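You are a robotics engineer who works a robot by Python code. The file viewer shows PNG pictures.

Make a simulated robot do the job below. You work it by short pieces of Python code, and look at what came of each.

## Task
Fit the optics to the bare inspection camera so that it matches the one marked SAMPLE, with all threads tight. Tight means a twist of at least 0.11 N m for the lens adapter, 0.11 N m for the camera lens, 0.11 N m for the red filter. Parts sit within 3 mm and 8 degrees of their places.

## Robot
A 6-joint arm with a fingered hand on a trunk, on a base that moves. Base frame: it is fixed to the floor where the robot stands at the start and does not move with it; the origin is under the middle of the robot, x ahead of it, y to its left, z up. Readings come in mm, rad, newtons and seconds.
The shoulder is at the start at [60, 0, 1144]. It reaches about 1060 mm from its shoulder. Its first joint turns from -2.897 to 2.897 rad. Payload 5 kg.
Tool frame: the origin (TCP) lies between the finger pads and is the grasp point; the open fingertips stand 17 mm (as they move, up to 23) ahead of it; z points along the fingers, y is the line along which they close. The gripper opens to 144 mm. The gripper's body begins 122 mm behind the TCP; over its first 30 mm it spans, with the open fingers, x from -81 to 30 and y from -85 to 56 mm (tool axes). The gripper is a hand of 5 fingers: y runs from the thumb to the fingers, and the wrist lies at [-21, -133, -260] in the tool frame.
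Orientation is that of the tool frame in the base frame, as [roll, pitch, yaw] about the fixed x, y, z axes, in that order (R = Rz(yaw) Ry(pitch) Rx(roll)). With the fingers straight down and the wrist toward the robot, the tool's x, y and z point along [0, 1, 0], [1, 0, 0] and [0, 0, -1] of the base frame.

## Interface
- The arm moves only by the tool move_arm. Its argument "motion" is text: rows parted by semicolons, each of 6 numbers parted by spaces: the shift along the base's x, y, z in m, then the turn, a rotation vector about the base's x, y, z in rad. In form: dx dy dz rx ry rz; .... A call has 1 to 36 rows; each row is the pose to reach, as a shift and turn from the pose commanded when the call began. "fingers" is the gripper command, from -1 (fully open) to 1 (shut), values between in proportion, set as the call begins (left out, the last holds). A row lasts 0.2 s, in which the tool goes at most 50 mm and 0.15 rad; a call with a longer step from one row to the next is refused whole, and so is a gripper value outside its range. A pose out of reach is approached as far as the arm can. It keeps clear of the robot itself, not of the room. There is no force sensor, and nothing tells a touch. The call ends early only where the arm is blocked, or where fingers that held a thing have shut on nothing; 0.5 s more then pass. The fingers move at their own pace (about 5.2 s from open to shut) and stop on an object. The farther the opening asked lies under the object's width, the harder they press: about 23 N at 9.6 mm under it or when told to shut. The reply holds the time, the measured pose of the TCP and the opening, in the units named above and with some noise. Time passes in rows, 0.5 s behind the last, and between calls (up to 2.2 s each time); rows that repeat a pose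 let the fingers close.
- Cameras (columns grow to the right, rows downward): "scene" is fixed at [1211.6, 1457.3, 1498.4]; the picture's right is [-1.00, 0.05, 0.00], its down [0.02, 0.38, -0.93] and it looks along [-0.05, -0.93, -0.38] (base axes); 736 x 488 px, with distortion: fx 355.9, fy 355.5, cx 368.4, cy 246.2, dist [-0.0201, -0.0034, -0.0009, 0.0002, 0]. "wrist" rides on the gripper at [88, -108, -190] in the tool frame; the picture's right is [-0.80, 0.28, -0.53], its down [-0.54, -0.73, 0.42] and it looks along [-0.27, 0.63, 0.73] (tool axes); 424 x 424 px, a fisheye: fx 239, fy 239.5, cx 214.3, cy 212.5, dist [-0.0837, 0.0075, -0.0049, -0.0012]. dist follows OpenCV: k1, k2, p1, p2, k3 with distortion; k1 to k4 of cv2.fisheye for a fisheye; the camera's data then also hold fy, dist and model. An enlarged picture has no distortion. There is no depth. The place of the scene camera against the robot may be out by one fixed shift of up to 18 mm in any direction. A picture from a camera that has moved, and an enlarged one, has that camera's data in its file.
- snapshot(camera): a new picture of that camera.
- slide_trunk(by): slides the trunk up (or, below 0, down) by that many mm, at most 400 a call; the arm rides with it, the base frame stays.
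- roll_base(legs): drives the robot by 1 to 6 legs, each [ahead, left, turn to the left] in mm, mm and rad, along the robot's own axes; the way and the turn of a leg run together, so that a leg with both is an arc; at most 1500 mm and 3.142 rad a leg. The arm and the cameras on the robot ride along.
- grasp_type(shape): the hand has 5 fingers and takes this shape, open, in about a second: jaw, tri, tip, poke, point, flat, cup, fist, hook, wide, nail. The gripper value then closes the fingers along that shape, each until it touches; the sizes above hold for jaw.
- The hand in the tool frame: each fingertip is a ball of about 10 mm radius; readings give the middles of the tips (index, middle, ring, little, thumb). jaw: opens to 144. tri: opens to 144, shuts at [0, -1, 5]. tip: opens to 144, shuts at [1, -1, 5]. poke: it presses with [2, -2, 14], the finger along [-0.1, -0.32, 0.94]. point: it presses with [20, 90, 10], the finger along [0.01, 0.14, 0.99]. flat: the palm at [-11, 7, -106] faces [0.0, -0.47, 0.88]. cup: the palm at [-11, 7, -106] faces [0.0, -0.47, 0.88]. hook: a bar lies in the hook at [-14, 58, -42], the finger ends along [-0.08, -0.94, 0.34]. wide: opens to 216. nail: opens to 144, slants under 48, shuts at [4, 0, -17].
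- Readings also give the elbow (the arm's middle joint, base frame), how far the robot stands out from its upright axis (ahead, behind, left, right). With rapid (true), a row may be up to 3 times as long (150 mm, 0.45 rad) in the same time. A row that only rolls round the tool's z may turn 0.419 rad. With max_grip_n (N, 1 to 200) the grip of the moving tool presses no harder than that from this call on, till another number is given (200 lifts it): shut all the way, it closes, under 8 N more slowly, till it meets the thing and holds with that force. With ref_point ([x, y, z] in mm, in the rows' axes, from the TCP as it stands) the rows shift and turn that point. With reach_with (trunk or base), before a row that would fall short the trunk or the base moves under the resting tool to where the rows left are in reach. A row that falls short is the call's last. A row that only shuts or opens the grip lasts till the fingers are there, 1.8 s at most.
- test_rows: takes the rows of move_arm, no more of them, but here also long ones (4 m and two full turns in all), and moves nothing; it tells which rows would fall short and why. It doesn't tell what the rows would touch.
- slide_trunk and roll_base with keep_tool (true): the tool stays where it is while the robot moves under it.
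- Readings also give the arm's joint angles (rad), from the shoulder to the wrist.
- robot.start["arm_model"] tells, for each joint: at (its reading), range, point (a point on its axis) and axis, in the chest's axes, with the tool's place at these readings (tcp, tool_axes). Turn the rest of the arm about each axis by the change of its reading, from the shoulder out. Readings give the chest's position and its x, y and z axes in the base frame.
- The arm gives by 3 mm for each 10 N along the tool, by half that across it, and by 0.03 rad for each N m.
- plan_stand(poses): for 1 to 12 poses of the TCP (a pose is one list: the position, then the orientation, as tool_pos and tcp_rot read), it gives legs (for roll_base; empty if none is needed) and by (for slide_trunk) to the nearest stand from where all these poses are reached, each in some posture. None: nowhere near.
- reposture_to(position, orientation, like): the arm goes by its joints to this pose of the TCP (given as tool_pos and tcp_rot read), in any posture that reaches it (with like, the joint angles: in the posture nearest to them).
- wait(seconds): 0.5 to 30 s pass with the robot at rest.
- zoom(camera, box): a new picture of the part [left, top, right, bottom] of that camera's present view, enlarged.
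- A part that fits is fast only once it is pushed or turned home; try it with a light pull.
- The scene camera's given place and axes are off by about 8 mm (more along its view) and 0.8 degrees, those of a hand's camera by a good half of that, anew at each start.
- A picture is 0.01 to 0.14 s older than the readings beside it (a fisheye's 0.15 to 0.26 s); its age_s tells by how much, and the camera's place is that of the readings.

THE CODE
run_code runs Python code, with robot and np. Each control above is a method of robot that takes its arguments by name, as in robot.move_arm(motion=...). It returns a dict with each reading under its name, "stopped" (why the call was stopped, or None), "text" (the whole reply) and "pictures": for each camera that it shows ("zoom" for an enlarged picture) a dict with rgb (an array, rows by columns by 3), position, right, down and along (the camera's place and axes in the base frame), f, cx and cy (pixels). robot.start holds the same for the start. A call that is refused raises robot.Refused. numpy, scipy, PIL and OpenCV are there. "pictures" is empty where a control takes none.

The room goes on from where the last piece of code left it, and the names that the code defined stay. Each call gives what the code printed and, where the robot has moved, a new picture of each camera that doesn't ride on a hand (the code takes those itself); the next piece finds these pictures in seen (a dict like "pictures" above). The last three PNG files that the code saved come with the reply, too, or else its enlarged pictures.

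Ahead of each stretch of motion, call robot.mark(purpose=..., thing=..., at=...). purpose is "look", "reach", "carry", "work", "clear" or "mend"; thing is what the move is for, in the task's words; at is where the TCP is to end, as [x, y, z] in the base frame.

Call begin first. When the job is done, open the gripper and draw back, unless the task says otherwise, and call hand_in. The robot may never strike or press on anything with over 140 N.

Request:
begin()

```text
The code runs in /workdir/runs/start0.
time: 0.0
tool_pos: [401.8, -493.2, 1188.1]
tcp_rot: [-3.141, -0.002, 1.571]
width: 143.5
shape: jaw
fingertips: [[9.4, 80.8, 5.7], [-16.6, 81.6, 6.0], [-39.5, 83.6, 0.0], [-61.1, 80.3, -26.1], [0.0, -83.0, 3.7]]
joint angles: [1.185, 0.304, 0.0, 1.412, 0.216, 1.452, -1.763]
elbow: [113.4, -131.8, 1470.0]
trunk travel left (down, up): [-553.0, 37.0]
robot x, y, heading: [-0.9, -0.8, -0.001]
stands out: [510.0, 319.0, 319.0, 583.0]
chest position: [0.8, -0.7, 1143.5]
chest axes: [[1.0, 0.0, -0.0003], [0.0, 1.0, 0.001], [0.0003, -0.001, 1.0]]
at 0 s; pictures: scene
```

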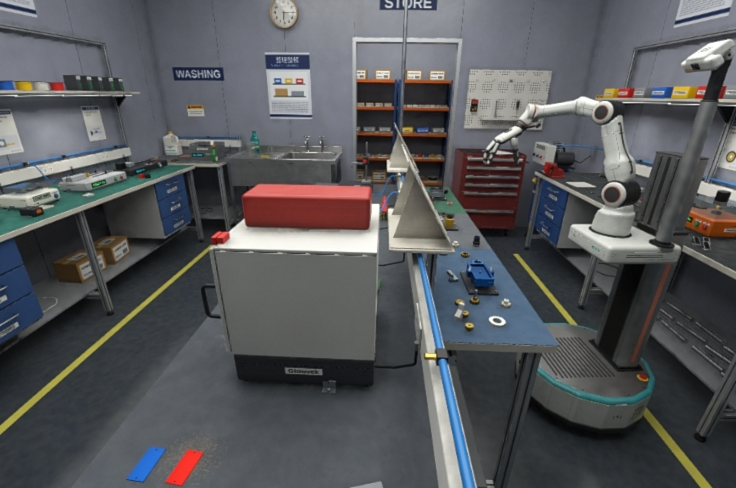

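```python
from PIL import Image
import json
print(robot.start.keys())
print({k:v for k,v in robot.start.items() if k!='pictures'})
def save(p,name,scale=1):
    im=Image.fromarray(np.asarray(p['rgb']).astype(np.uint8))
    if scale!=1: im=im.resize((int(im.width*scale),int(im.height*scale)),Image.LANCZOS)
    im.save(name)
r=robot.zoom(camera='scene',box=[420,230,560,350]); 
print(r['text']); z=r['pictures']['zoom']; print({k:v for k,v in z.items() if k!='rgb'}, z['rgb'].shape)
save(z,'z1.png')
r=robot.zoom(camera='scene',box=[410,170,510,260]); save(r['pictures']['zoom'],'z2.png')
r=robot.snapshot(camera='wrist'); w=r['pictures']['wrist']; save(w,'w.png',2); print({k:v for k,v in w.items() if k!='rgb'})
```

```text
dict_keys(['stopped', 'text', 'time', 'tool_pos', 'tcp_rot', 'width', 'shape', 'fingertips', 'joint angles', 'elbow', 'trunk travel left (down, up)', 'robot x, y, heading', 'stands out', 'chest position', 'chest axes', 'pictures', 'arm_model'])
{'stopped': None, 'text': 'time: 0.0\ntool_pos: [401.8, -493.2, 1188.1]\ntcp_rot: [-3.141, -0.002, 1.571]\nwidth: 143.5\nshape: jaw\nfingertips: [[9.4, 80.8, 5.7], [-16.6, 81.6, 6.0], [-39.5, 83.6, 0.0], [-61.1, 80.3, -26.1], [0.0, -83.0, 3.7]]\njoint angles: [1.185, 0.304, 0.0, 1.412, 0.216, 1.452, -1.763]\nelbow: [113.4, -131.8, 1470.0]\ntrunk travel left (down, up): [-553.0, 37.0]\nrobot x, y, heading: [-0.9, -0.8, -0.001]\nstands out: [510.0, 319.0, 319.0, 583.0]\nchest position: [0.8, -0.7, 1143.5]\nchest axes: [[1.0, 0.0, -0.0003], [0.0, 1.0, 0.001], [0.0003, -0.001, 1.0]]', 'time': 0.0, 'tool_pos': [401.8, -493.2, 1188.1], 'tcp_rot': [-3.141, -0.002, 1.571], 'width': 143.5, 'shape': 'jaw', 'fingertips': [[9.4, 80.8, 5.7], [-16.6, 81.6, 6.0], [-39.5, 83.6, 0.0], [-61.1, 80.3, -26.1], [0.0, -83.0, 3.7]], 'joint angles':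 [1.185, 0.304, 0.0, 1.412, 0.216, 1.452, -1.763], 'elbow': [113.4, -131.8, 1470.0], 'trunk travel left (down, up)': [-553.0, 37.0], 'robot x, y, heading': [-0.9, -0.8, -0.001], 'stands out': [510.0, 319.0, 319.0, 583.0], 'chest position': [0.8, -0.7, 1143.5], 'chest axes': [[1.0, 0.0, -0.0003], [0.0, 1.0, 0.001], [0.0003, -0.001, 1.0]], 'arm_model': {'at': [1.1849, 0.30439, 0.0, 1.4111, 0.21642, 1.45142, -1.76226], 'range': [[-2.86234, 2.86234], [-1.46608, 2.05949], [0.0, 0.0], [0.03491, 2.56563], [-2.86234, 2.86234], [-2.86234, 2.86234], [-3.00197, 3.00197]], 'point': [[59.7, 1.0, -171.4], [59.6, 1.2, 0.3], [71.6, -28.2, 101.5], [113.5, -131.4, 326.1], [164.5, -256.9, 346.1], [268.4, -512.7, 306.1], [310.5, -512.8, 250.2]], 'axis': [[0.0003, -0.001, -1.0], [0.9265, 0.3763, -0.0001], [0.0, 0.0, 0.0], [0.9265, 0.3763, -0.0001], [0.3724, -0.9169, -0.1432], [0.9799, -0.165, 0.1124], [0.6019, -0.001, -0.7986]], 'slides': [False, False, False, False, False, False, False], 'tcp': [401.7, -491.8, 45.9], 'tool_axes': [[0.0004, 1.0, -0.001], [1.0, -0.0004, 0.0001], [0.0, -0.001, -1.0]]}}
4.01 times; it has an f, cx and cy of its own
{'position': array([1211.6, 1457.3, 1498.4]), 'right': array([-0.9987,  0.0508,  0.    ]), 'down': array([ 0.0191,  0.3762, -0.9264]), 'along': array([-0.0471, -0.9252, -0.3766]), 'f': 1428.3, 'cx': -123.3, 'cy': 65.1, 'age_s': 0.119} (486, 736, 3)
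{'position': array([ 295.2, -405.9, 1377.7]), 'right': array([ 0.2833, -0.7963,  0.5344]), 'down': array([-0.726 , -0.5422, -0.423 ]), 'along': array([ 0.6265, -0.2681, -0.7318]), 'f': 239.0, 'cx': 214.3, 'cy': 212.5, 'fy': 239.5, 'dist': array([-0.0837,  0.0075, -0.0049, -0.0012]), 'model': 'fisheye', 'age_s': 0.205}
at 0 s; pictures: z1.png, z2.png, w.png
```

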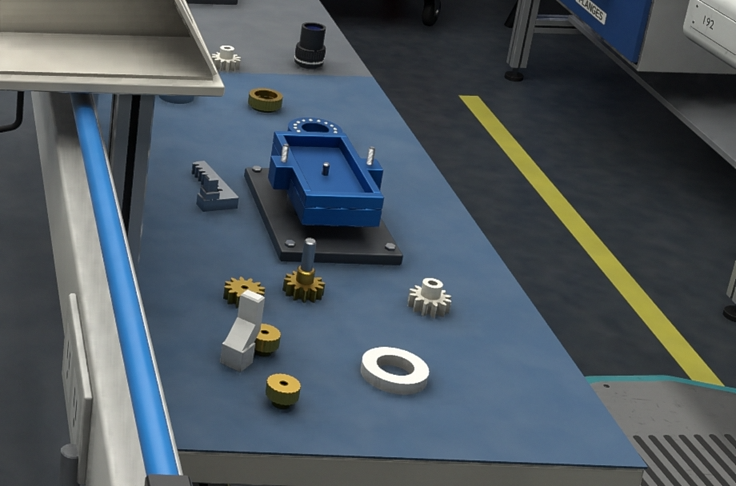

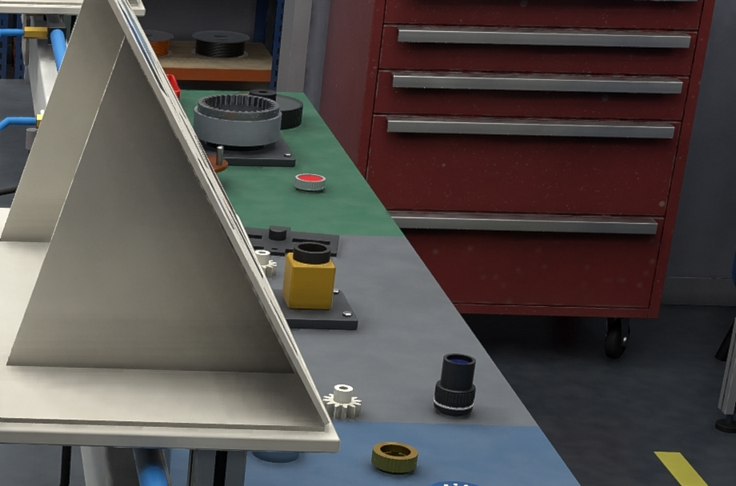

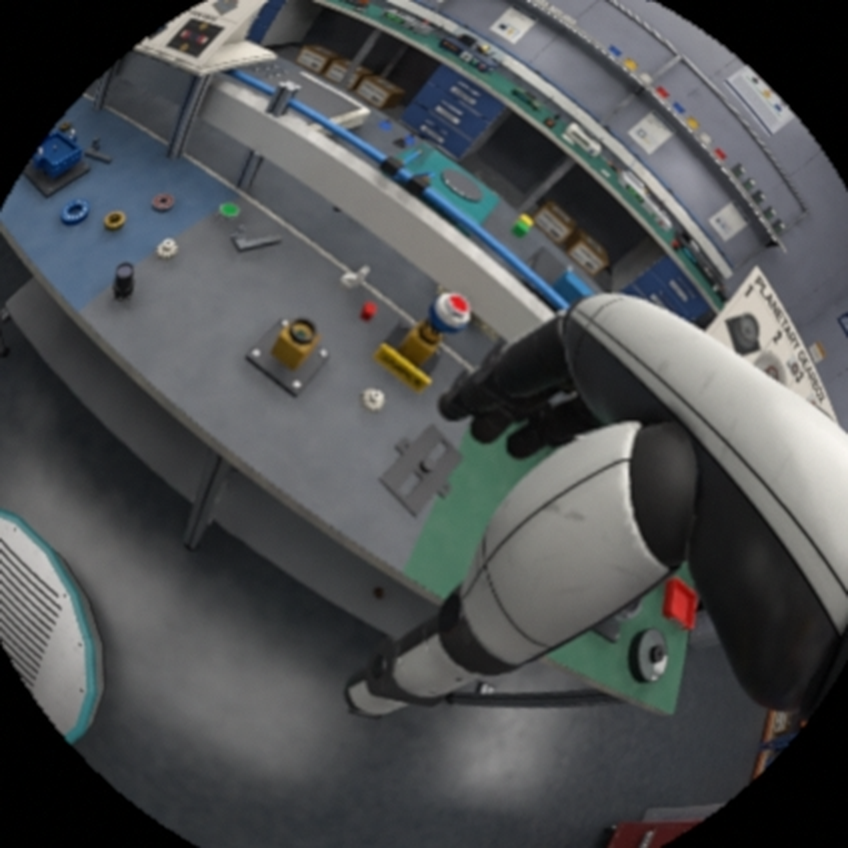

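```python
Z={}
def zm(cam,box,name):
    r=robot.zoom(camera=cam,box=box); p=r['pictures']['zoom']; save(p,name+'.png'); Z[name]=p
    print(name,r['text'],{k:v for k,v in p.items() if k!='rgb'},p['rgb'].shape)
    return p
zm('wrist',[175,130,255,210],'a1')
zm('wrist',[20,70,140,190],'a2')
zm('wrist',[110,120,200,210],'a3')
```

```text
a1 4.97 times; it has an f, cx and cy of its own {'position': array([ 295.2, -405.9, 1377.7]), 'right': array([ 0.2833, -0.7963,  0.5344]), 'down': array([-0.726 , -0.5422, -0.423 ]), 'along': array([ 0.6265, -0.2681, -0.7318]), 'f': 1187.6, 'cx': 207.9, 'cy': 436.4, 'age_s': 0.205} (424, 424, 3)
a2 0.87 times; it has an f, cx and cy of its own {'position': array([ 295.2, -405.9, 1377.7]), 'right': array([ 0.2833, -0.7963,  0.5344]), 'down': array([-0.726 , -0.5422, -0.423 ]), 'along': array([ 0.6265, -0.2681, -0.7318]), 'f': 207.2, 'cx': 444.2, 'cy': 444.2, 'age_s': 0.205} (424, 424, 3)
a3 3.92 times; it has an f, cx and cy of its own {'position': array([ 295.2, -405.9, 1377.7]), 'right': array([ 0.2833, -0.7963,  0.5344]), 'down': array([-0.726 , -0.5422, -0.423 ]), 'along': array([ 0.6265, -0.2681, -0.7318]), 'f': 937.1, 'cx': 480.1, 'cy': 429.3, 'age_s': 0.205} (424, 424, 3)
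at 0 s; pictures: a1.png, a2.png, a3.png
```

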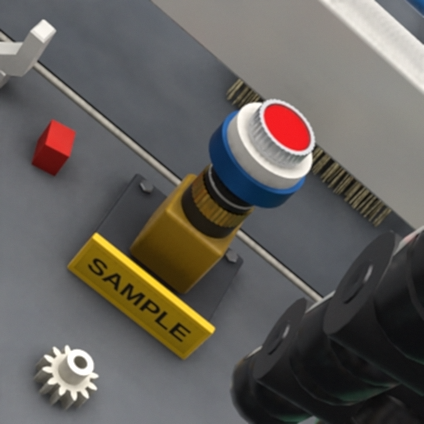

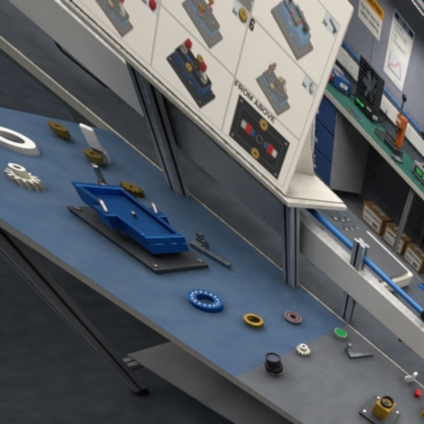

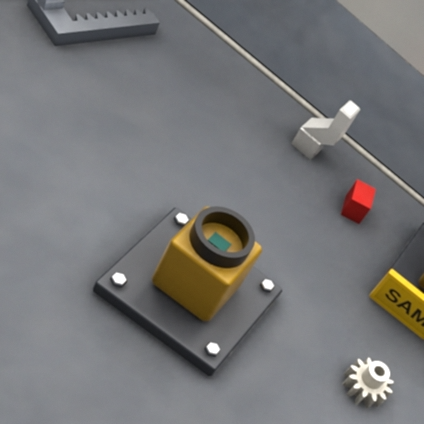

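```python
def zm(cam,box,name,scale=2):
    r=robot.zoom(camera=cam,box=box); p=r['pictures']['zoom']; save(p,name+'.png',scale if cam=='wrist' else 1.4); Z[name]=p
    print(name,r['text'],{k:v for k,v in p.items() if k in('f','cx','cy')},p['rgb'].shape)
    return p
zm('wrist',[195,140,241,186],'b1')
zm('wrist',[25,85,95,155],'b2')
zm('wrist',[100,90,150,140],'b3')
```

```text
b1 6.62 times; it has an f, cx and cy of its own {'f': 1581.7, 'cx': 186.2, 'cy': 550.1} (424, 424, 3)
b2 2.03 times; it has an f, cx and cy of its own {'f': 486.0, 'cx': 703.8, 'cy': 515.7} (424, 424, 3)
b3 5.36 times; it has an f, cx and cy of its own {'f': 1280.6, 'cx': 790.1, 'cy': 840.2} (424, 424, 3)
at 0 s; pictures: b1.png, b2.png, b3.png
```

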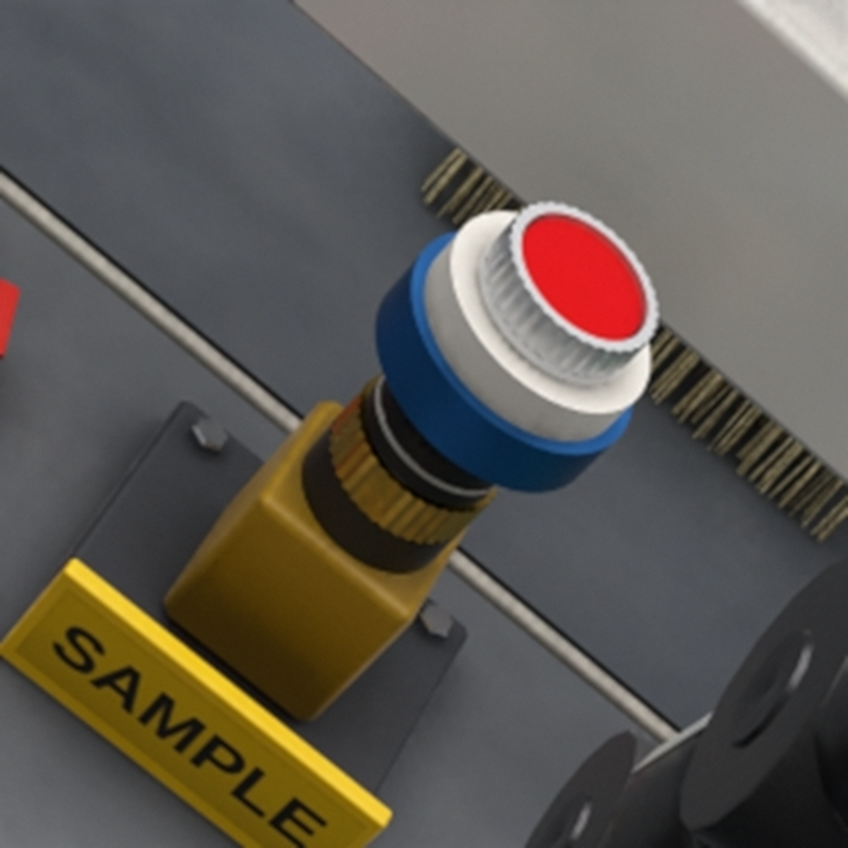

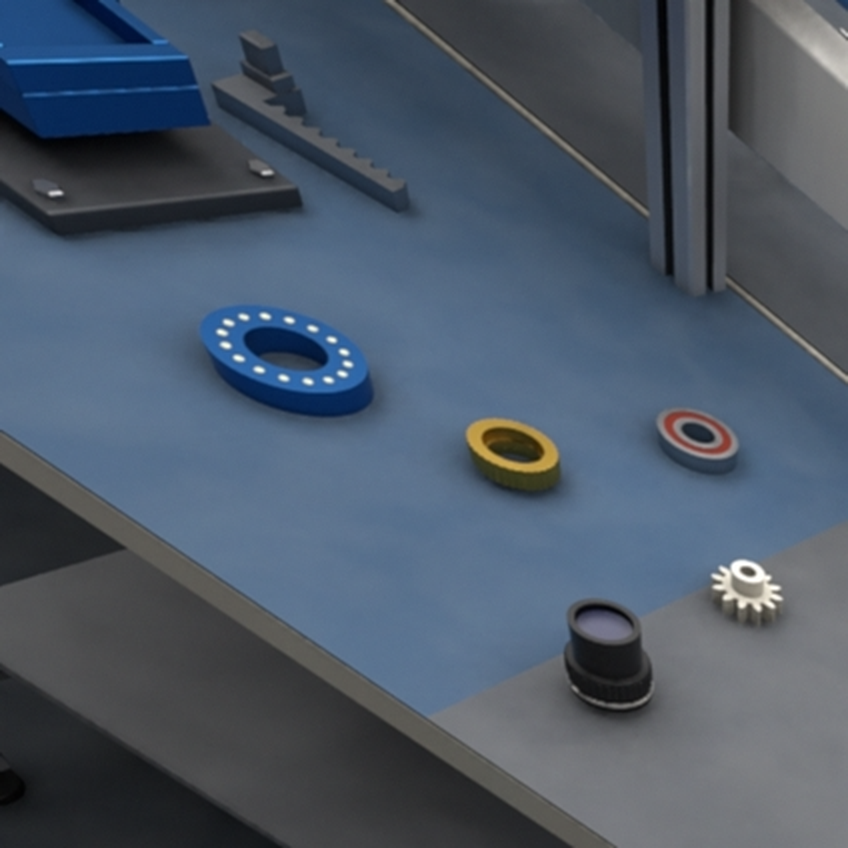

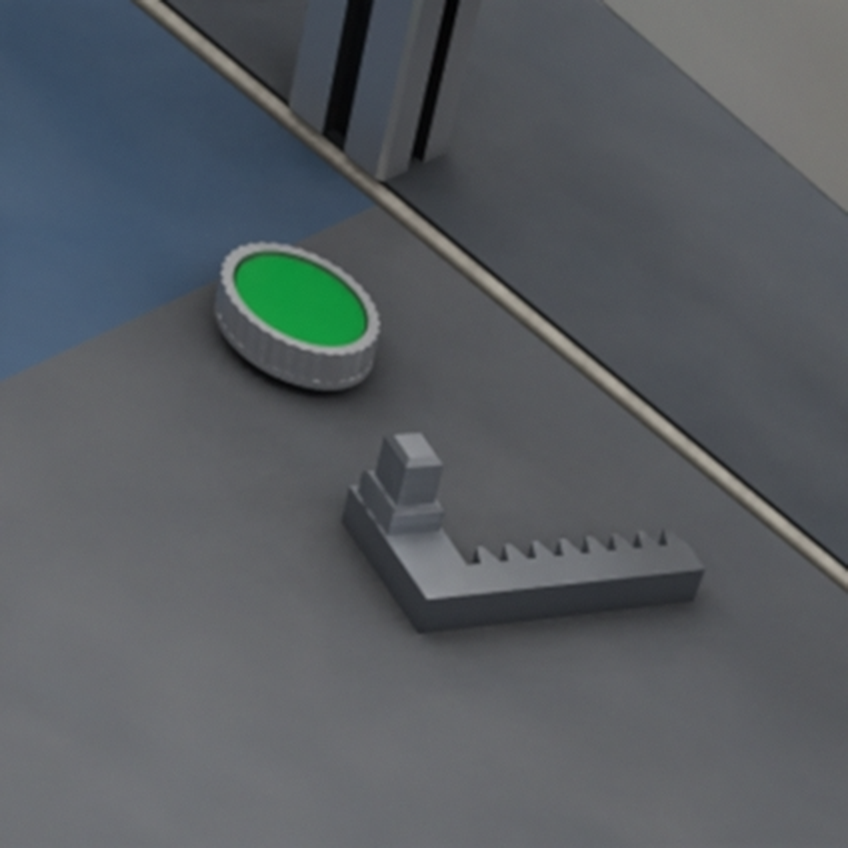

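```python
zm('scene',[440,228,500,268],'s1')
zm('scene',[425,190,485,230],'s2')
zm('scene',[465,293,525,333],'s3')
```

```text
s1 12.12 times; it has an f, cx and cy of its own {'f': 4312.1, 'cx': -865.1, 'cy': 220.5} (486, 736, 3)
s2 12.14 times; it has an f, cx and cy of its own {'f': 4321.2, 'cx': -685.5, 'cy': 683.6} (486, 736, 3)
s3 12.01 times; it has an f, cx and cy of its own {'f': 4275.8, 'cx': -1159.2, 'cy': -564.2} (486, 736, 3)
at 0 s; pictures: s1.png, s2.png, s3.png
```

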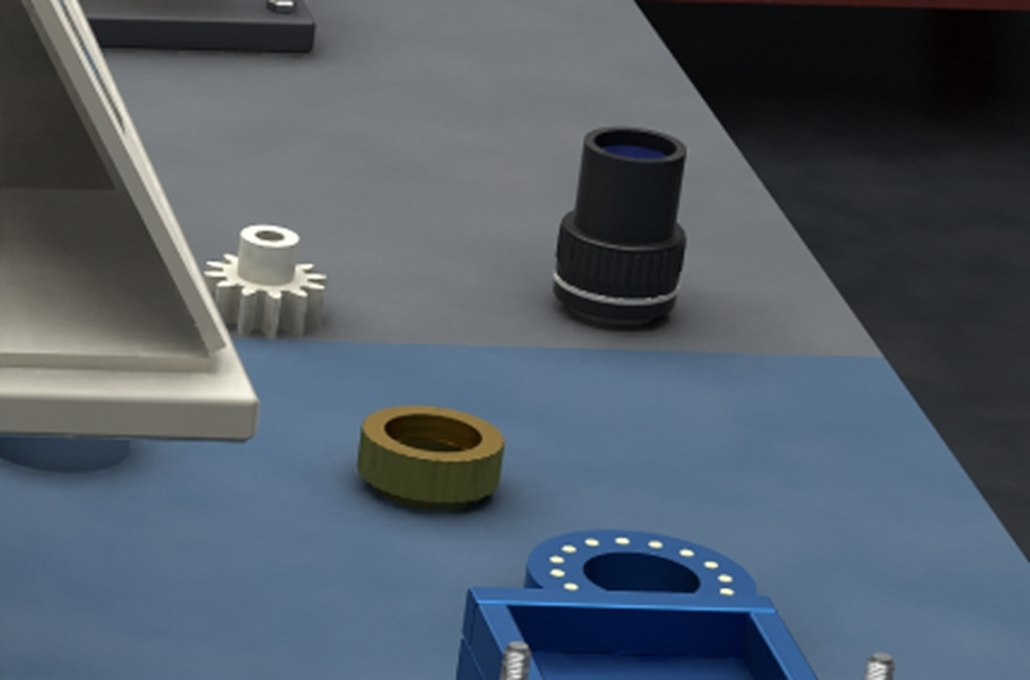

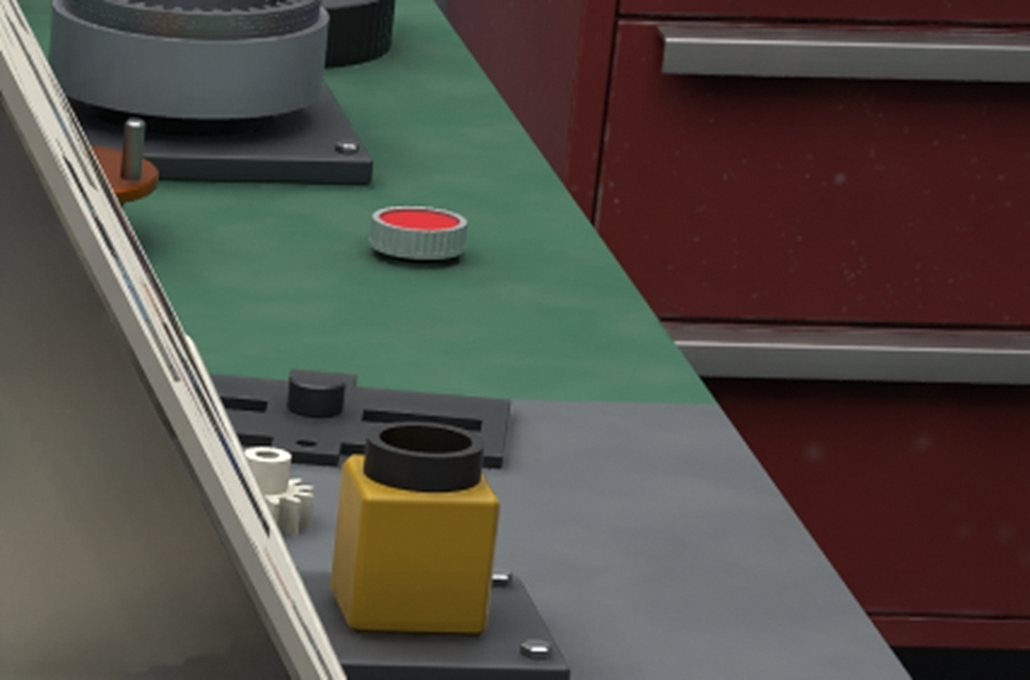

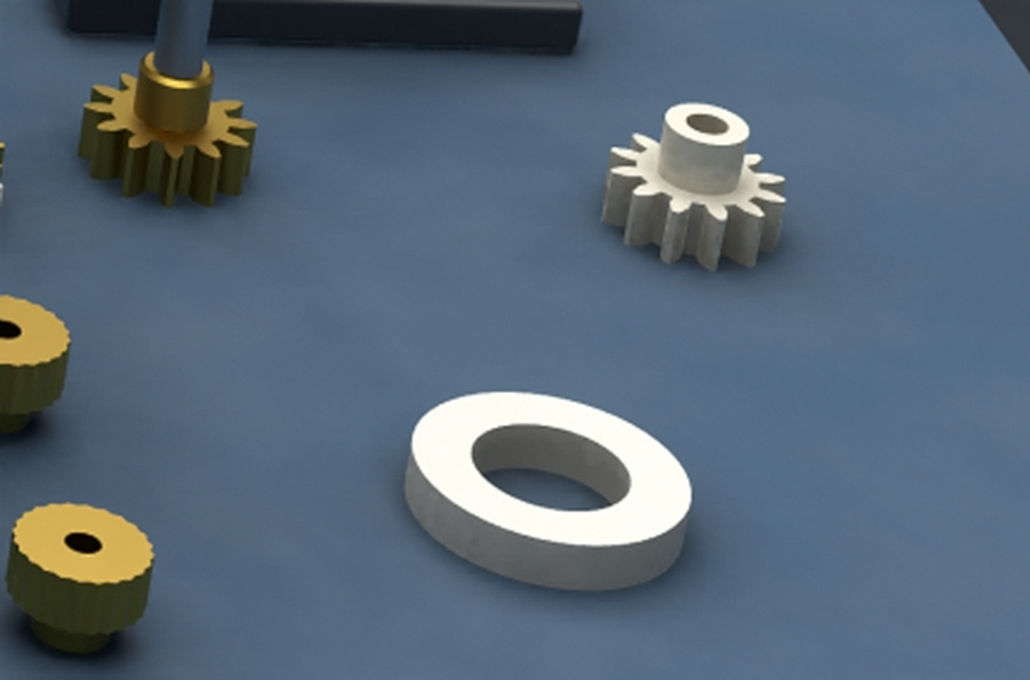

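```python
def ray(p,u,v,s=1):
    u=(u+0.5)/s-0.5; v=(v+0.5)/s-0.5
    d=np.array(p['along'])+np.array(p['right'])*(u-p['cx'])/p['f']+np.array(p['down'])*(v-p['cy'])/p.get('fy',p['f'])
    return np.array(p['position'],float), d/np.linalg.norm(d)
def tri(rays):
    A=np.zeros((3,3));b=np.zeros(3)
    for o,d in rays:
        M=np.eye(3)-np.outer(d,d);A+=M;b+=M@o
    x=np.linalg.solve(A,b)
    return x,[round(float(np.linalg.norm(np.cross(x-o,d))),1) for o,d in rays]
def onz(r,z):
    o,d=r; return o+d*(z-o[2])/d[2]
def proj(p,X,s=1):
    X=np.asarray(X,float)-np.array(p['position'])
    zc=X@np.array(p['along'])
    u=X@np.array(p['right'])/zc*p['f']+p['cx']; v=X@np.array(p['down'])/zc*p.get('fy',p['f'])+p['cy']
    return np.stack([(u+0.5)*s-0.5,(v+0.5)*s-0.5],-1)
np.set_printoptions(precision=3,suppress=True)
print('adapter',tri([ray(Z['s1'],432,432,1.4),ray(Z['b2'],513,446,2)]))
print('lens',tri([ray(Z['s1'],634,145,1.4),ray(Z['b2'],604,620,2)]))
print('ringlight',tri([ray(Z['s1'],641,575,1.4),ray(Z['b2'],286,349,2)]))
print('gear',tri([ray(Z['s1'],269,236,1.4),ray(Z['b2'],748,571,2)]))
print('mount',tri([ray(Z['s2'],425,439,1.4),ray(Z['a3'],223,231,1)]))
print('mat corner',tri([ray(Z['s1'],884,357,1.4),ray(Z['b2'],430,716,2)]))
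print('bolt',tri([ray(Z['s2'],536,645,1.4),ray(Z['a3'],119,278,1)]))
```

```text
adapter (array([708.877,  10.973, 869.167]), [7.1, 7.1])
lens (array([ 619.458, -108.505,  904.218]), [8.4, 8.4])
ringlight (array([681.995,  97.915, 865.976]), [6.9, 6.9])
gear (array([ 719.97 , -109.189,  879.145]), [7.9, 7.9])
mount (array([ 683.354, -366.333,  930.9  ]), [7.8, 7.8])
mat corner (array([555.074, -73.302, 851.773]), [8.7, 8.7])
bolt (array([ 653.654, -329.737,  873.479]), [8.5, 8.5])
at 0 s; pictures: none, as the robot has not moved
```

```python
for zt in (850,860):
    print(zt,'white',onz(ray(Z['s3'],551,467,1.4),zt+12),'red',onz(ray(Z['s2'],419,219,1.4),zt+18),'adapter',onz(ray(Z['s1'],432,432,1.4),zt+20),onz(ray(Z['b2'],513,446,2),zt+20))
    print('  mount',onz(ray(Z['s2'],425,439,1.4),zt+80),onz(ray(Z['a3'],223,231,1),zt+80))
zm('scene',[470,60,736,440],'s4')
zm('scene',[470,90,590,170],'s5')
zm('wrist',[190,180,360,370],'b4')
```

```text
850 white [759.455 534.844 862.   ] red [ 549.038 -837.843  868.   ] adapter [705.524  21.393 870.   ] [716.07    9.099 870.   ]
  mount [ 681.344 -351.312  930.   ] [ 693.811 -368.953  930.   ]
860 white [766.559 549.339 872.   ] red [ 559.548 -801.435  878.   ] adapter [713.577  44.243 880.   ] [707.78    0.925 880.   ]
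  mount [ 690.673 -319.492  940.   ] [ 684.907 -369.778  940.   ]
s4 1.23 times; it has an f, cx and cy of its own {'f': 438.6, 'cx': 253.7, 'cy': 237.3} (486, 736, 3)
s5 5.95 times; it has an f, cx and cy of its own {'f': 2117.9, 'cx': -602.3, 'cy': 940.8} (486, 736, 3)
b4 1.43 times; it has an f, cx and cy of its own {'f': 342.4, 'cx': 62.9, 'cy': 55.9} (424, 424, 3)
at 0 s; pictures: s4.png, s5.png, b4.png
```

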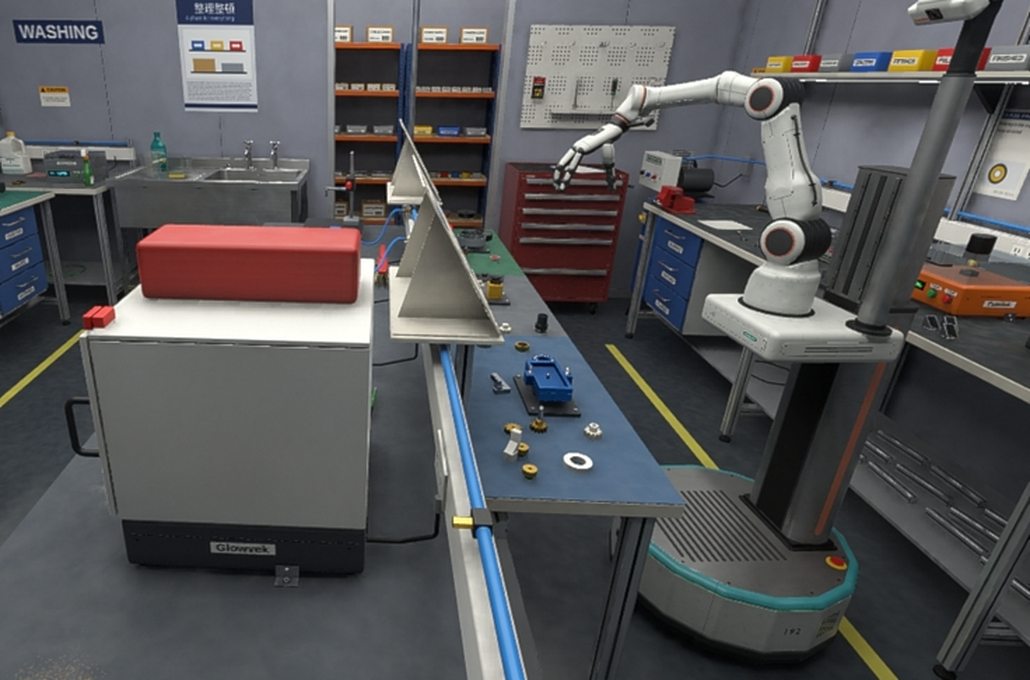

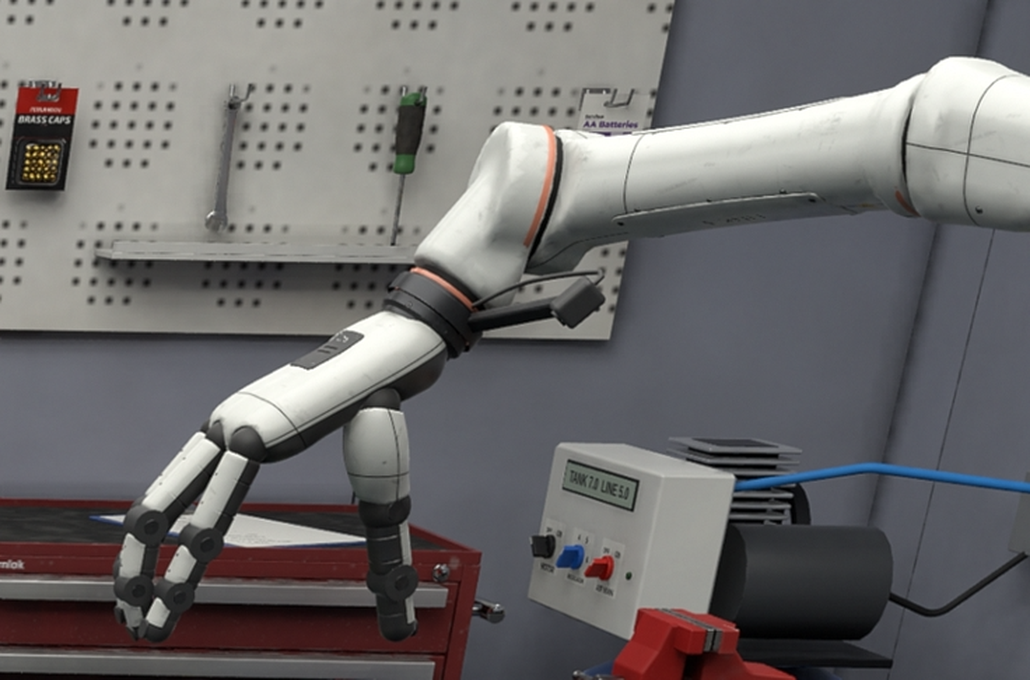

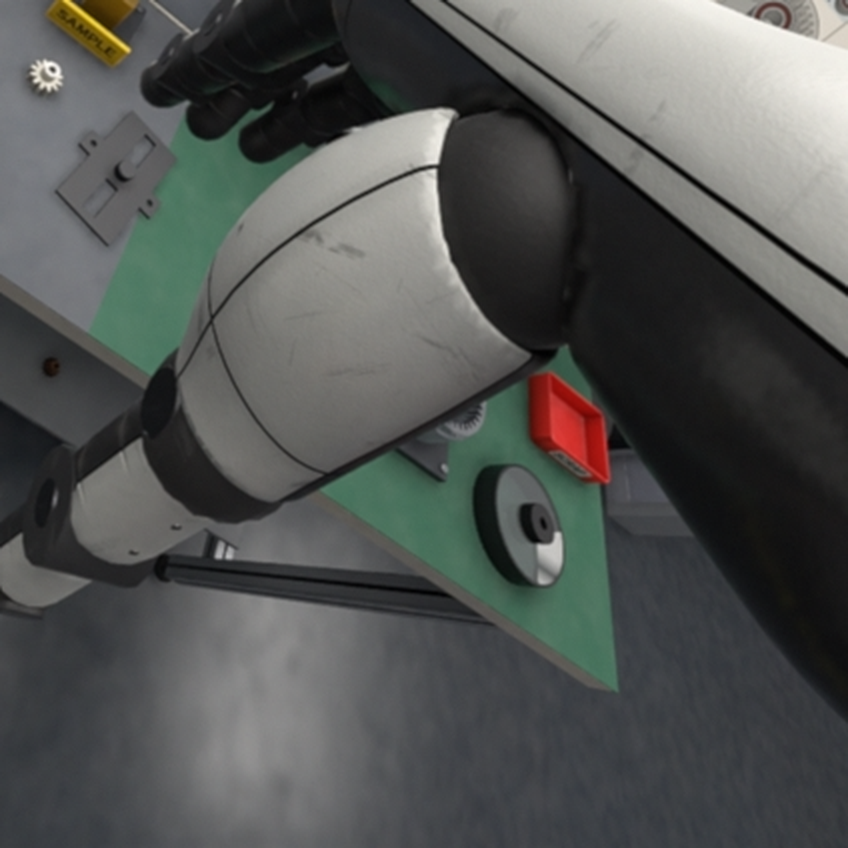

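```python
from scipy.spatial.transform import Rotation as Rot
from scipy.optimize import least_squares
AM=robot.start['arm_model']
q0=np.array(AM['at']); PT=np.array(AM['point']); AX=np.array(AM['axis']); RG=np.array(AM['range'])
J=[0,1,3,4,5,6]
R0=np.array(AM['tool_axes']).T; T0=np.array(AM['tcp'])
def fk(q,pts=False):
    R=np.eye(3);t=np.zeros(3);P=[]
    for j in J:
        Rj=Rot.from_rotvec(AX[j]/np.linalg.norm(AX[j])*(q[j]-q0[j])).as_matrix()
        P.append(R@PT[j]+t)
        t=R@(PT[j]-Rj@PT[j])+t; R=R@Rj
    if pts: return P
    return R@T0+t,R@R0
def Rdown(psi): # psi=0: tool y along +x
    return Rot.from_euler('z',psi).as_matrix()@np.array([[0,1,0],[1,0,0],[0,0,-1.]]).T
def ik(p,R,qi,chest=np.array([0,0,1143.5])):
    def f(x):
        q=np.zeros(7);q[J]=x;a,b=fk(q)
        return np.r_[(a+chest-p)/200,Rot.from_matrix(b@R.T).as_rotvec()]
    s=least_squares(f,np.clip(qi[J],RG[J,0]+1e-4,RG[J,1]-1e-4),bounds=(RG[J,0],RG[J,1]))
    q=np.zeros(7);q[J]=s.x
    return q,np.linalg.norm(s.fun)
for chest in ([0,0,1143.5],[60,-150,1143.5],[0,0,1050]):
  for zt in (945,1010):
    print(chest,zt)
    qs,_=ik(np.array([690,-366,zt]),Rdown(-0.5),q0,np.array(chest))
    out=[]
    for sg in (-1,1):
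        q=qs.copy()
        for a in np.arange(0,3.2,0.3):
            q,e=ik(np.array([690,-366,zt]),Rdown(-0.5+sg*a),q,np.array(chest))
            if e>1e-3: break
            out.append((round(-0.5+sg*a,2),q[J].round(2)))
    for o in sorted(out,key=lambda t:t[0]): print('  ',o)
```

```text
[0, 0, 1143.5] 945
   (np.float64(-2.3), array([ 0.35,  1.15,  0.64, -1.25,  1.98,  1.35]))
   (np.float64(-2.0), array([ 0.34,  0.95,  0.99, -1.13,  1.58,  1.4 ]))
   (np.float64(-1.7), array([ 0.35,  0.82,  1.22, -1.08,  1.25,  1.35]))
   (np.float64(-1.4), array([ 0.39,  0.72,  1.4 , -1.03,  0.95,  1.25]))
   (np.float64(-1.1), array([ 0.44,  0.65,  1.51, -0.92,  0.67,  1.05]))
   (np.float64(-0.8), array([ 0.5 ,  0.62,  1.56, -0.61,  0.44,  0.6 ]))
   (np.float64(-0.5), array([ 0.57,  0.63,  1.56,  0.04,  0.37, -0.28]))
   (np.float64(-0.5), array([ 0.57,  0.63,  1.56,  0.04,  0.37, -0.28]))
   (np.float64(-0.2), array([ 0.63,  0.67,  1.49,  0.47,  0.53, -1.04]))
   (np.float64(0.1), array([ 0.68,  0.74,  1.36,  0.52,  0.8 , -1.48]))
   (np.float64(0.4), array([ 0.7 ,  0.85,  1.18,  0.43,  1.1 , -1.79]))
   (np.float64(0.7), array([ 0.71,  0.99,  0.92,  0.28,  1.43, -2.07]))
   (np.float64(1.0), array([ 0.71,  1.22,  0.5 ,  0.05,  1.85, -2.36]))
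[0, 0, 1143.5] 1010
   (np.float64(-2.3), array([ 0.35,  1.12,  0.52, -1.35,  2.16,  1.18]))
   (np.float64(-2.0), array([ 0.34,  0.9 ,  0.93, -1.17,  1.71,  1.27]))
   (np.float64(-1.7), array([ 0.35,  0.75,  1.18, -1.08,  1.36,  1.23]))
   (np.float64(-1.4), array([ 0.39,  0.64,  1.35, -0.99,  1.06,  1.11]))
   (np.float64(-1.1), array([ 0.44,  0.57,  1.47, -0.84,  0.78,  0.88]))
   (np.float64(-0.8), array([ 0.5 ,  0.54,  1.52, -0.53,  0.57,  0.44]))
   (np.float64(-0.5), array([ 0.57,  0.54,  1.51, -0.03,  0.51, -0.27]))
   (np.float64(-0.5), array([ 0.57,  0.54,  1.51, -0.03,  0.51, -0.27]))
   (np.float64(-0.2), array([ 0.63,  0.59,  1.44,  0.32,  0.66, -0.94]))
   (np.float64(0.1), array([ 0.68,  0.67,  1.31,  0.41,  0.91, -1.4 ]))
   (np.float64(0.4), array([ 0.7 ,  0.78,  1.12,  0.35,  1.21, -1.74]))
   (np.float64(0.7), array([ 0.71,  0.94,  0.85,  0.21,  1.55, -2.04]))
   (np.float64(1.0), array([ 0.71,  1.26,  0.28, -0.06,  2.07, -2.36]))
[60, -150, 1143.5] 945
   (np.float64(-3.5), array([ 0.33,  1.12,  0.68, -1.07,  2.62,  2.08]))
   (np.float64(-3.2), array([ 0.28,  1.07,  0.78, -1.11,  2.49,  1.94]))
   (np.float64(-2.9), array([ 0.23,  0.98,  0.94, -1.1 ,  2.26,  1.87]))
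   (np.float64(-2.6), array([ 0.19,  0.88,  1.12, -1.09,  2.02,  1.81]))
   (np.float64(-2.3), array([ 0.16,  0.77,  1.31, -1.08,  1.77,  1.76]))
   (np.float64(-2.0), array([ 0.14,  0.66,  1.49, -1.09,  1.51,  1.71]))
   (np.float64(-1.7), array([ 0.14,  0.56,  1.66, -1.11,  1.24,  1.64]))
   (np.float64(-1.4), array([ 0.17,  0.47,  1.8 , -1.13,  0.98,  1.56]))
   (np.float64(-1.1), array([ 0.22,  0.4 ,  1.91, -1.14,  0.7 ,  1.45]))
   (np.float64(-0.8), array([ 0.29,  0.36,  1.98, -1.06,  0.43,  1.23]))
   (np.float64(-0.5), array([ 0.37,  0.34,  2.01, -0.52,  0.2 ,  0.52]))
   (np.float64(-0.5), array([ 0.37,  0.34,  2.01, -0.52,  0.2 ,  0.52]))
   (np.float64(-0.2), array([ 0.45,  0.36,  1.98,  0.65,  0.27, -0.98]))
   (np.float64(0.1), array([ 0.52,  0.41,  1.9 ,  0.8 ,  0.52, -1.53]))
   (np.float64(0.4), array([ 0.56,  0.49,  1.78,  0.69,  0.8 , -1.84]))
   (np.float64(0.7), array([ 0.58,  0.58,  1.63,  0.53,  1.07, -2.09]))
   (np.float64(1.0), array([ 0.58,  0.68,  1.46,  0.35,  1.33, -2.33]))
   (np.float64(1.3), array([ 0.56,  0.79,  1.28,  0.16,  1.6 , -2.57]))
   (np.float64(1.6), array([ 0.53,  0.89,  1.1 , -0.06,  1.87, -2.85]))
[60, -150, 1143.5] 1010
   (np.float64(-3.2), array([ 0.28,  1.02,  0.7 , -1.39,  2.8 ,  1.65]))
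   (np.float64(-2.9), array([ 0.23,  0.92,  0.88, -1.26,  2.47,  1.69]))
   (np.float64(-2.6), array([ 0.19,  0.81,  1.07, -1.19,  2.18,  1.67]))
   (np.float64(-2.3), array([ 0.16,  0.7 ,  1.26, -1.14,  1.91,  1.63]))
   (np.float64(-2.0), array([ 0.14,  0.58,  1.45, -1.12,  1.63,  1.58]))
   (np.float64(-1.7), array([ 0.14,  0.48,  1.61, -1.1 ,  1.36,  1.51]))
   (np.float64(-1.4), array([ 0.17,  0.38,  1.76, -1.08,  1.09,  1.4 ]))
   (np.float64(-1.1), array([ 0.22,  0.3 ,  1.87, -1.02,  0.81,  1.24]))
   (np.float64(-0.8), array([ 0.29,  0.25,  1.94, -0.85,  0.55,  0.93]))
   (np.float64(-0.5), array([ 0.37,  0.23,  1.96, -0.35,  0.36,  0.26]))
   (np.float64(-0.5), array([ 0.37,  0.23,  1.96, -0.35,  0.36,  0.26]))
   (np.float64(-0.2), array([ 0.45,  0.26,  1.93,  0.35,  0.41, -0.73]))
   (np.float64(0.1), array([ 0.52,  0.31,  1.86,  0.58,  0.63, -1.34]))
   (np.float64(0.4), array([ 0.56,  0.39,  1.74,  0.55,  0.9 , -1.72]))
   (np.float64(0.7), array([ 0.59,  0.49,  1.59,  0.43,  1.18, -2.01]))
   (np.float64(1.0), array([ 0.58,  0.6 ,  1.42,  0.28,  1.45, -2.28]))
   (np.float64(1.3), array([ 0.56,  0.72,  1.23,  0.09,  1.73, -2.56]))
   (np.float64(1.6), array([ 0.53,  0.83,  1.04, -0.13,  2.01, -2.86]))
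[0, 0, 1050] 945
   (np.float64(-2.3), array([ 0.35,  1.14,  0.42, -1.43,  2.27,  1.05]))
   (np.float64(-2.0), array([ 0.34,  0.88,  0.89, -1.19,  1.77,  1.21]))
   (np.float64(-1.7), array([ 0.36,  0.73,  1.14, -1.09,  1.42,  1.17]))
   (np.float64(-1.4), array([ 0.39,  0.62,  1.32, -0.98,  1.11,  1.05]))
   (np.float64(-1.1), array([ 0.44,  0.54,  1.44, -0.82,  0.83,  0.81]))
   (np.float64(-0.8), array([ 0.5 ,  0.51,  1.49, -0.51,  0.63,  0.38]))
   (np.float64(-0.5), array([ 0.57,  0.51,  1.48, -0.06,  0.58, -0.28]))
   (np.float64(-0.5), array([ 0.57,  0.51,  1.48, -0.06,  0.58, -0.28]))
   (np.float64(-0.2), array([ 0.63,  0.56,  1.41,  0.26,  0.72, -0.91]))
   (np.float64(0.1), array([ 0.68,  0.64,  1.28,  0.36,  0.96, -1.37]))
   (np.float64(0.4), array([ 0.7 ,  0.76,  1.09,  0.31,  1.26, -1.71]))
   (np.float64(0.7), array([ 0.71,  0.92,  0.81,  0.18,  1.61, -2.02]))
[0, 0, 1050] 1010
   (np.float64(-2.0), array([ 0.34,  0.87,  0.74, -1.27,  1.94,  1.04]))
   (np.float64(-1.7), array([ 0.36,  0.7 ,  1.03, -1.11,  1.56,  1.03]))
   (np.float64(-1.4), array([ 0.39,  0.58,  1.23, -0.97,  1.24,  0.91]))
   (np.float64(-1.1), array([ 0.44,  0.5 ,  1.35, -0.78,  0.97,  0.67]))
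   (np.float64(-0.8), array([ 0.5 ,  0.46,  1.4 , -0.49,  0.79,  0.26]))
   (np.float64(-0.5), array([ 0.57,  0.46,  1.4 , -0.12,  0.74, -0.3 ]))
   (np.float64(-0.5), array([ 0.57,  0.46,  1.4 , -0.12,  0.74, -0.3 ]))
   (np.float64(-0.2), array([ 0.63,  0.51,  1.32,  0.15,  0.86, -0.87]))
   (np.float64(0.1), array([ 0.68,  0.6 ,  1.19,  0.25,  1.1 , -1.31]))
   (np.float64(0.4), array([ 0.7 ,  0.73,  0.98,  0.22,  1.4 , -1.67]))
   (np.float64(0.7), array([ 0.71,  0.93,  0.64,  0.09,  1.78, -2.  ]))
at 0 s; pictures: none, as the robot has not moved
```

```python
import cv2, pickle
from scipy.ndimage import map_coordinates, gaussian_filter
WD=np.array([-0.0837,0.0075,-0.0049,-0.0012])
def fish(p,X):
    X=np.asarray(X,float)-p['position']; x,y,z=X@p['right'],X@p['down'],X@p['along']
    r=np.hypot(x,y); th=np.arctan2(r,z); td=th*(1+WD[0]*th**2+WD[1]*th**4+WD[2]*th**6+WD[3]*th**8)
    return np.array([214.3+239*td*x/r,212.5+239.5*td*y/r])
SC=robot.start['pictures']['scene']
def pose(r): return np.array(r['tool_pos'],float),Rot.from_euler('xyz',r['tcp_rot']).as_matrix()
r=robot.snapshot(camera='wrist'); print(r.keys(), r['text'])
for i in range(4):
    r=robot.snapshot(camera='wrist'); w=r['pictures']['wrist']; print(w['position'],w['right'].tolist(),w['along'].tolist())
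p0,Rr=pose(robot.start)
print(Rr.T@(w['position']-p0), Rr.T@w['right'],Rr.T@w['down'],Rr.T@w['along'])
```

```text
dict_keys(['stopped', 'text', 'taken', 'pictures']) taken
[ 295.2 -405.9 1377.7] [0.2833, -0.7963, 0.5344] [0.6265, -0.2681, -0.7318]
[ 295.2 -405.9 1377.7] [0.2833, -0.7963, 0.5344] [0.6265, -0.2681, -0.7318]
[ 295.2 -405.9 1377.7] [0.2833, -0.7963, 0.5344] [0.6265, -0.2681, -0.7318]
[ 295.2 -405.9 1377.7] [0.2833, -0.7963, 0.5344] [0.6265, -0.2681, -0.7318]
[  87.701 -106.694 -189.362] [-0.795  0.283 -0.536] [-0.543 -0.726  0.422] [-0.27   0.627  0.731]
at 0 s; pictures: none, as the robot has not moved
```

```python
def wcam(): return robot.snapshot(camera='wrist')['pictures']['wrist']
def zat(X,rad,name,w=None,minh=22):
    w=w or wcam(); X=np.asarray(X,float)
    c=fish(w,X); d=np.linalg.norm(X-w['position']); h=max(239*rad/d*0.85,minh)
    box=[max(0,c[0]-h),max(0,c[1]-h),min(424,c[0]+h),min(424,c[1]+h)]
    p=robot.zoom(camera='wrist',box=[int(round(b)) for b in box])['pictures']['zoom']; p['cam']='wrist'; Z[name]=p; return p
def sat(X,name,h=20):
    c=proj(SC,X); box=[c[0]-1.5*h,c[1]-h,c[0]+1.5*h,c[1]+h]
    p=robot.zoom(camera='scene',box=[int(round(b)) for b in box])['pictures']['zoom']; p['cam']='scene'; Z[name]=p; return p
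for k in Z: Z[k]['cam']='scene' if k[0]=='s' else 'wrist'
def sheet(names,fn,cols=3,s=1):
    ims=[Image.fromarray(Z[n]['rgb'].astype(np.uint8)) if isinstance(n,str) else n for n in names]
    ims=[i.resize((int(i.width*s),int(i.height*s)),Image.LANCZOS) for i in ims]
    W=max(i.width for i in ims);H=max(i.height for i in ims);rows=-(-len(ims)//cols)
    S=Image.new('RGB',(W*min(cols,len(ims)),H*rows))
    for k,i in enumerate(ims): S.paste(i,(W*(k%cols),H*(k//cols)))
    S.save(fn)
P={'mount':onz(ray(Z['a3'],223,231),935),'adapter':onz(ray(Z['b2'],513,446,2),875),'lens':onz(ray(Z['b2'],604,620,2),910),
   'light':onz(ray(Z['b2'],286,349,2),871),'green':onz(ray(Z['b3'],300,298,2),873),'sample':onz(ray(Z['b1'],585,277,2),1003)}
print(P)
w=wcam()
for k in P: zat(P[k],35,'v0_'+k,w,minh=14)
sheet(['v0_'+k for k in P],'o.png')
print([Z['v0_'+k]['f'] for k in P])
print('shelf corner',onz(ray(Z['a2'],343,200),1050),onz(ray(Z['a2'],286,202),1050), 'post foot',onz(ray(Z['b2'],690,290,2),858))
```

```text
{'mount': array([ 689.359, -369.365,  935.   ]), 'adapter': array([711.925,   5.012, 875.   ]), 'lens': array([ 624.257, -114.167,  910.   ]), 'light': array([685.28 ,  91.435, 871.   ]), 'green': array([ 869.46 , -128.974,  873.   ]), 'sample': array([ 828.975, -521.228, 1003.   ])}
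[1581.7, 1228.1, 1524.8, 873.4, 1581.7, 1581.7]
shelf corner [1186.112   97.873 1050.   ] [ 934.399   88.504 1050.   ] post foot [923.266  68.731 858.   ]
at 0 s; pictures: o.png
```

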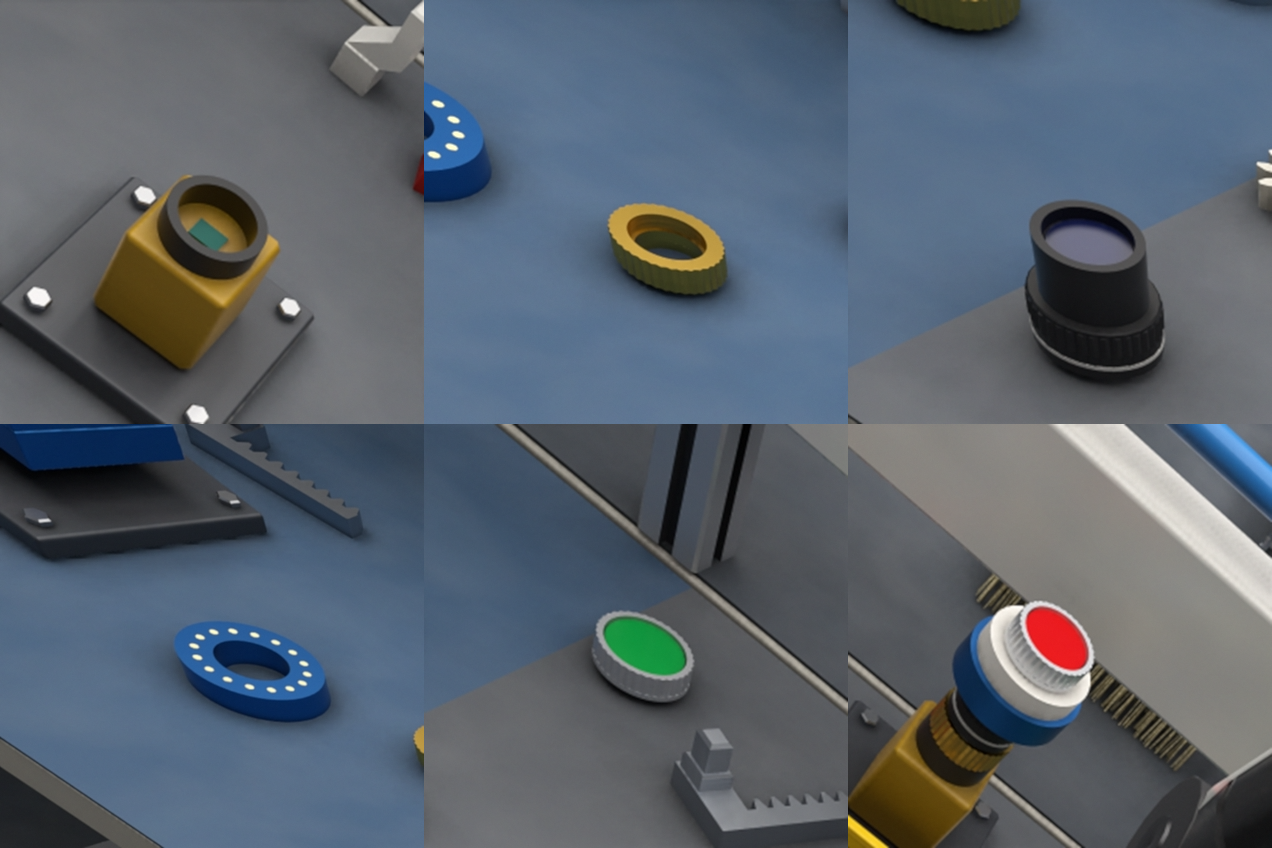

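```python
P['bearing']=onz(ray(Z['b2'],698,432,2),868); P['gear']=onz(ray(Z['b2'],748,571,2),885); print(P['bearing'],P['gear'])
LOG=[]
robot.mark(purpose='reach',thing='lens adapter',at=[712,5,875])
r=robot.grasp_type(shape='tri'); print(r['text'])
```

```text
[808.727 -22.192 868.   ] [ 724.1   -113.976  885.   ]
time: 0.9
tool_pos: [402.1, -493.5, 1188.4]
tcp_rot: [-3.141, -0.002, 1.569]
width: 143.5
shape: tri
fingertips: [[11.8, 80.9, 4.5], [-11.4, 82.0, 6.1], [-36.0, -9.9, -75.6], [-51.7, -13.1, -80.5], [0.0, -83.0, 3.7]]
joint angles: [1.185, 0.305, 0.0, 1.408, 0.216, 1.452, -1.761]
elbow: [116.7, -134.3, 1467.5]
trunk travel left (down, up): [-553.0, 37.0]
robot x, y, heading: [-0.9, -0.8, -0.001]
stands out: [511.0, 319.0, 319.0, 583.0]
chest position: [0.7, -0.6, 1143.5]
chest axes: [[1.0, 0.0, -0.0003], [0.0, 1.0, 0.001], [0.0003, -0.001, 1.0]]
at 1 s; pictures: scene
```

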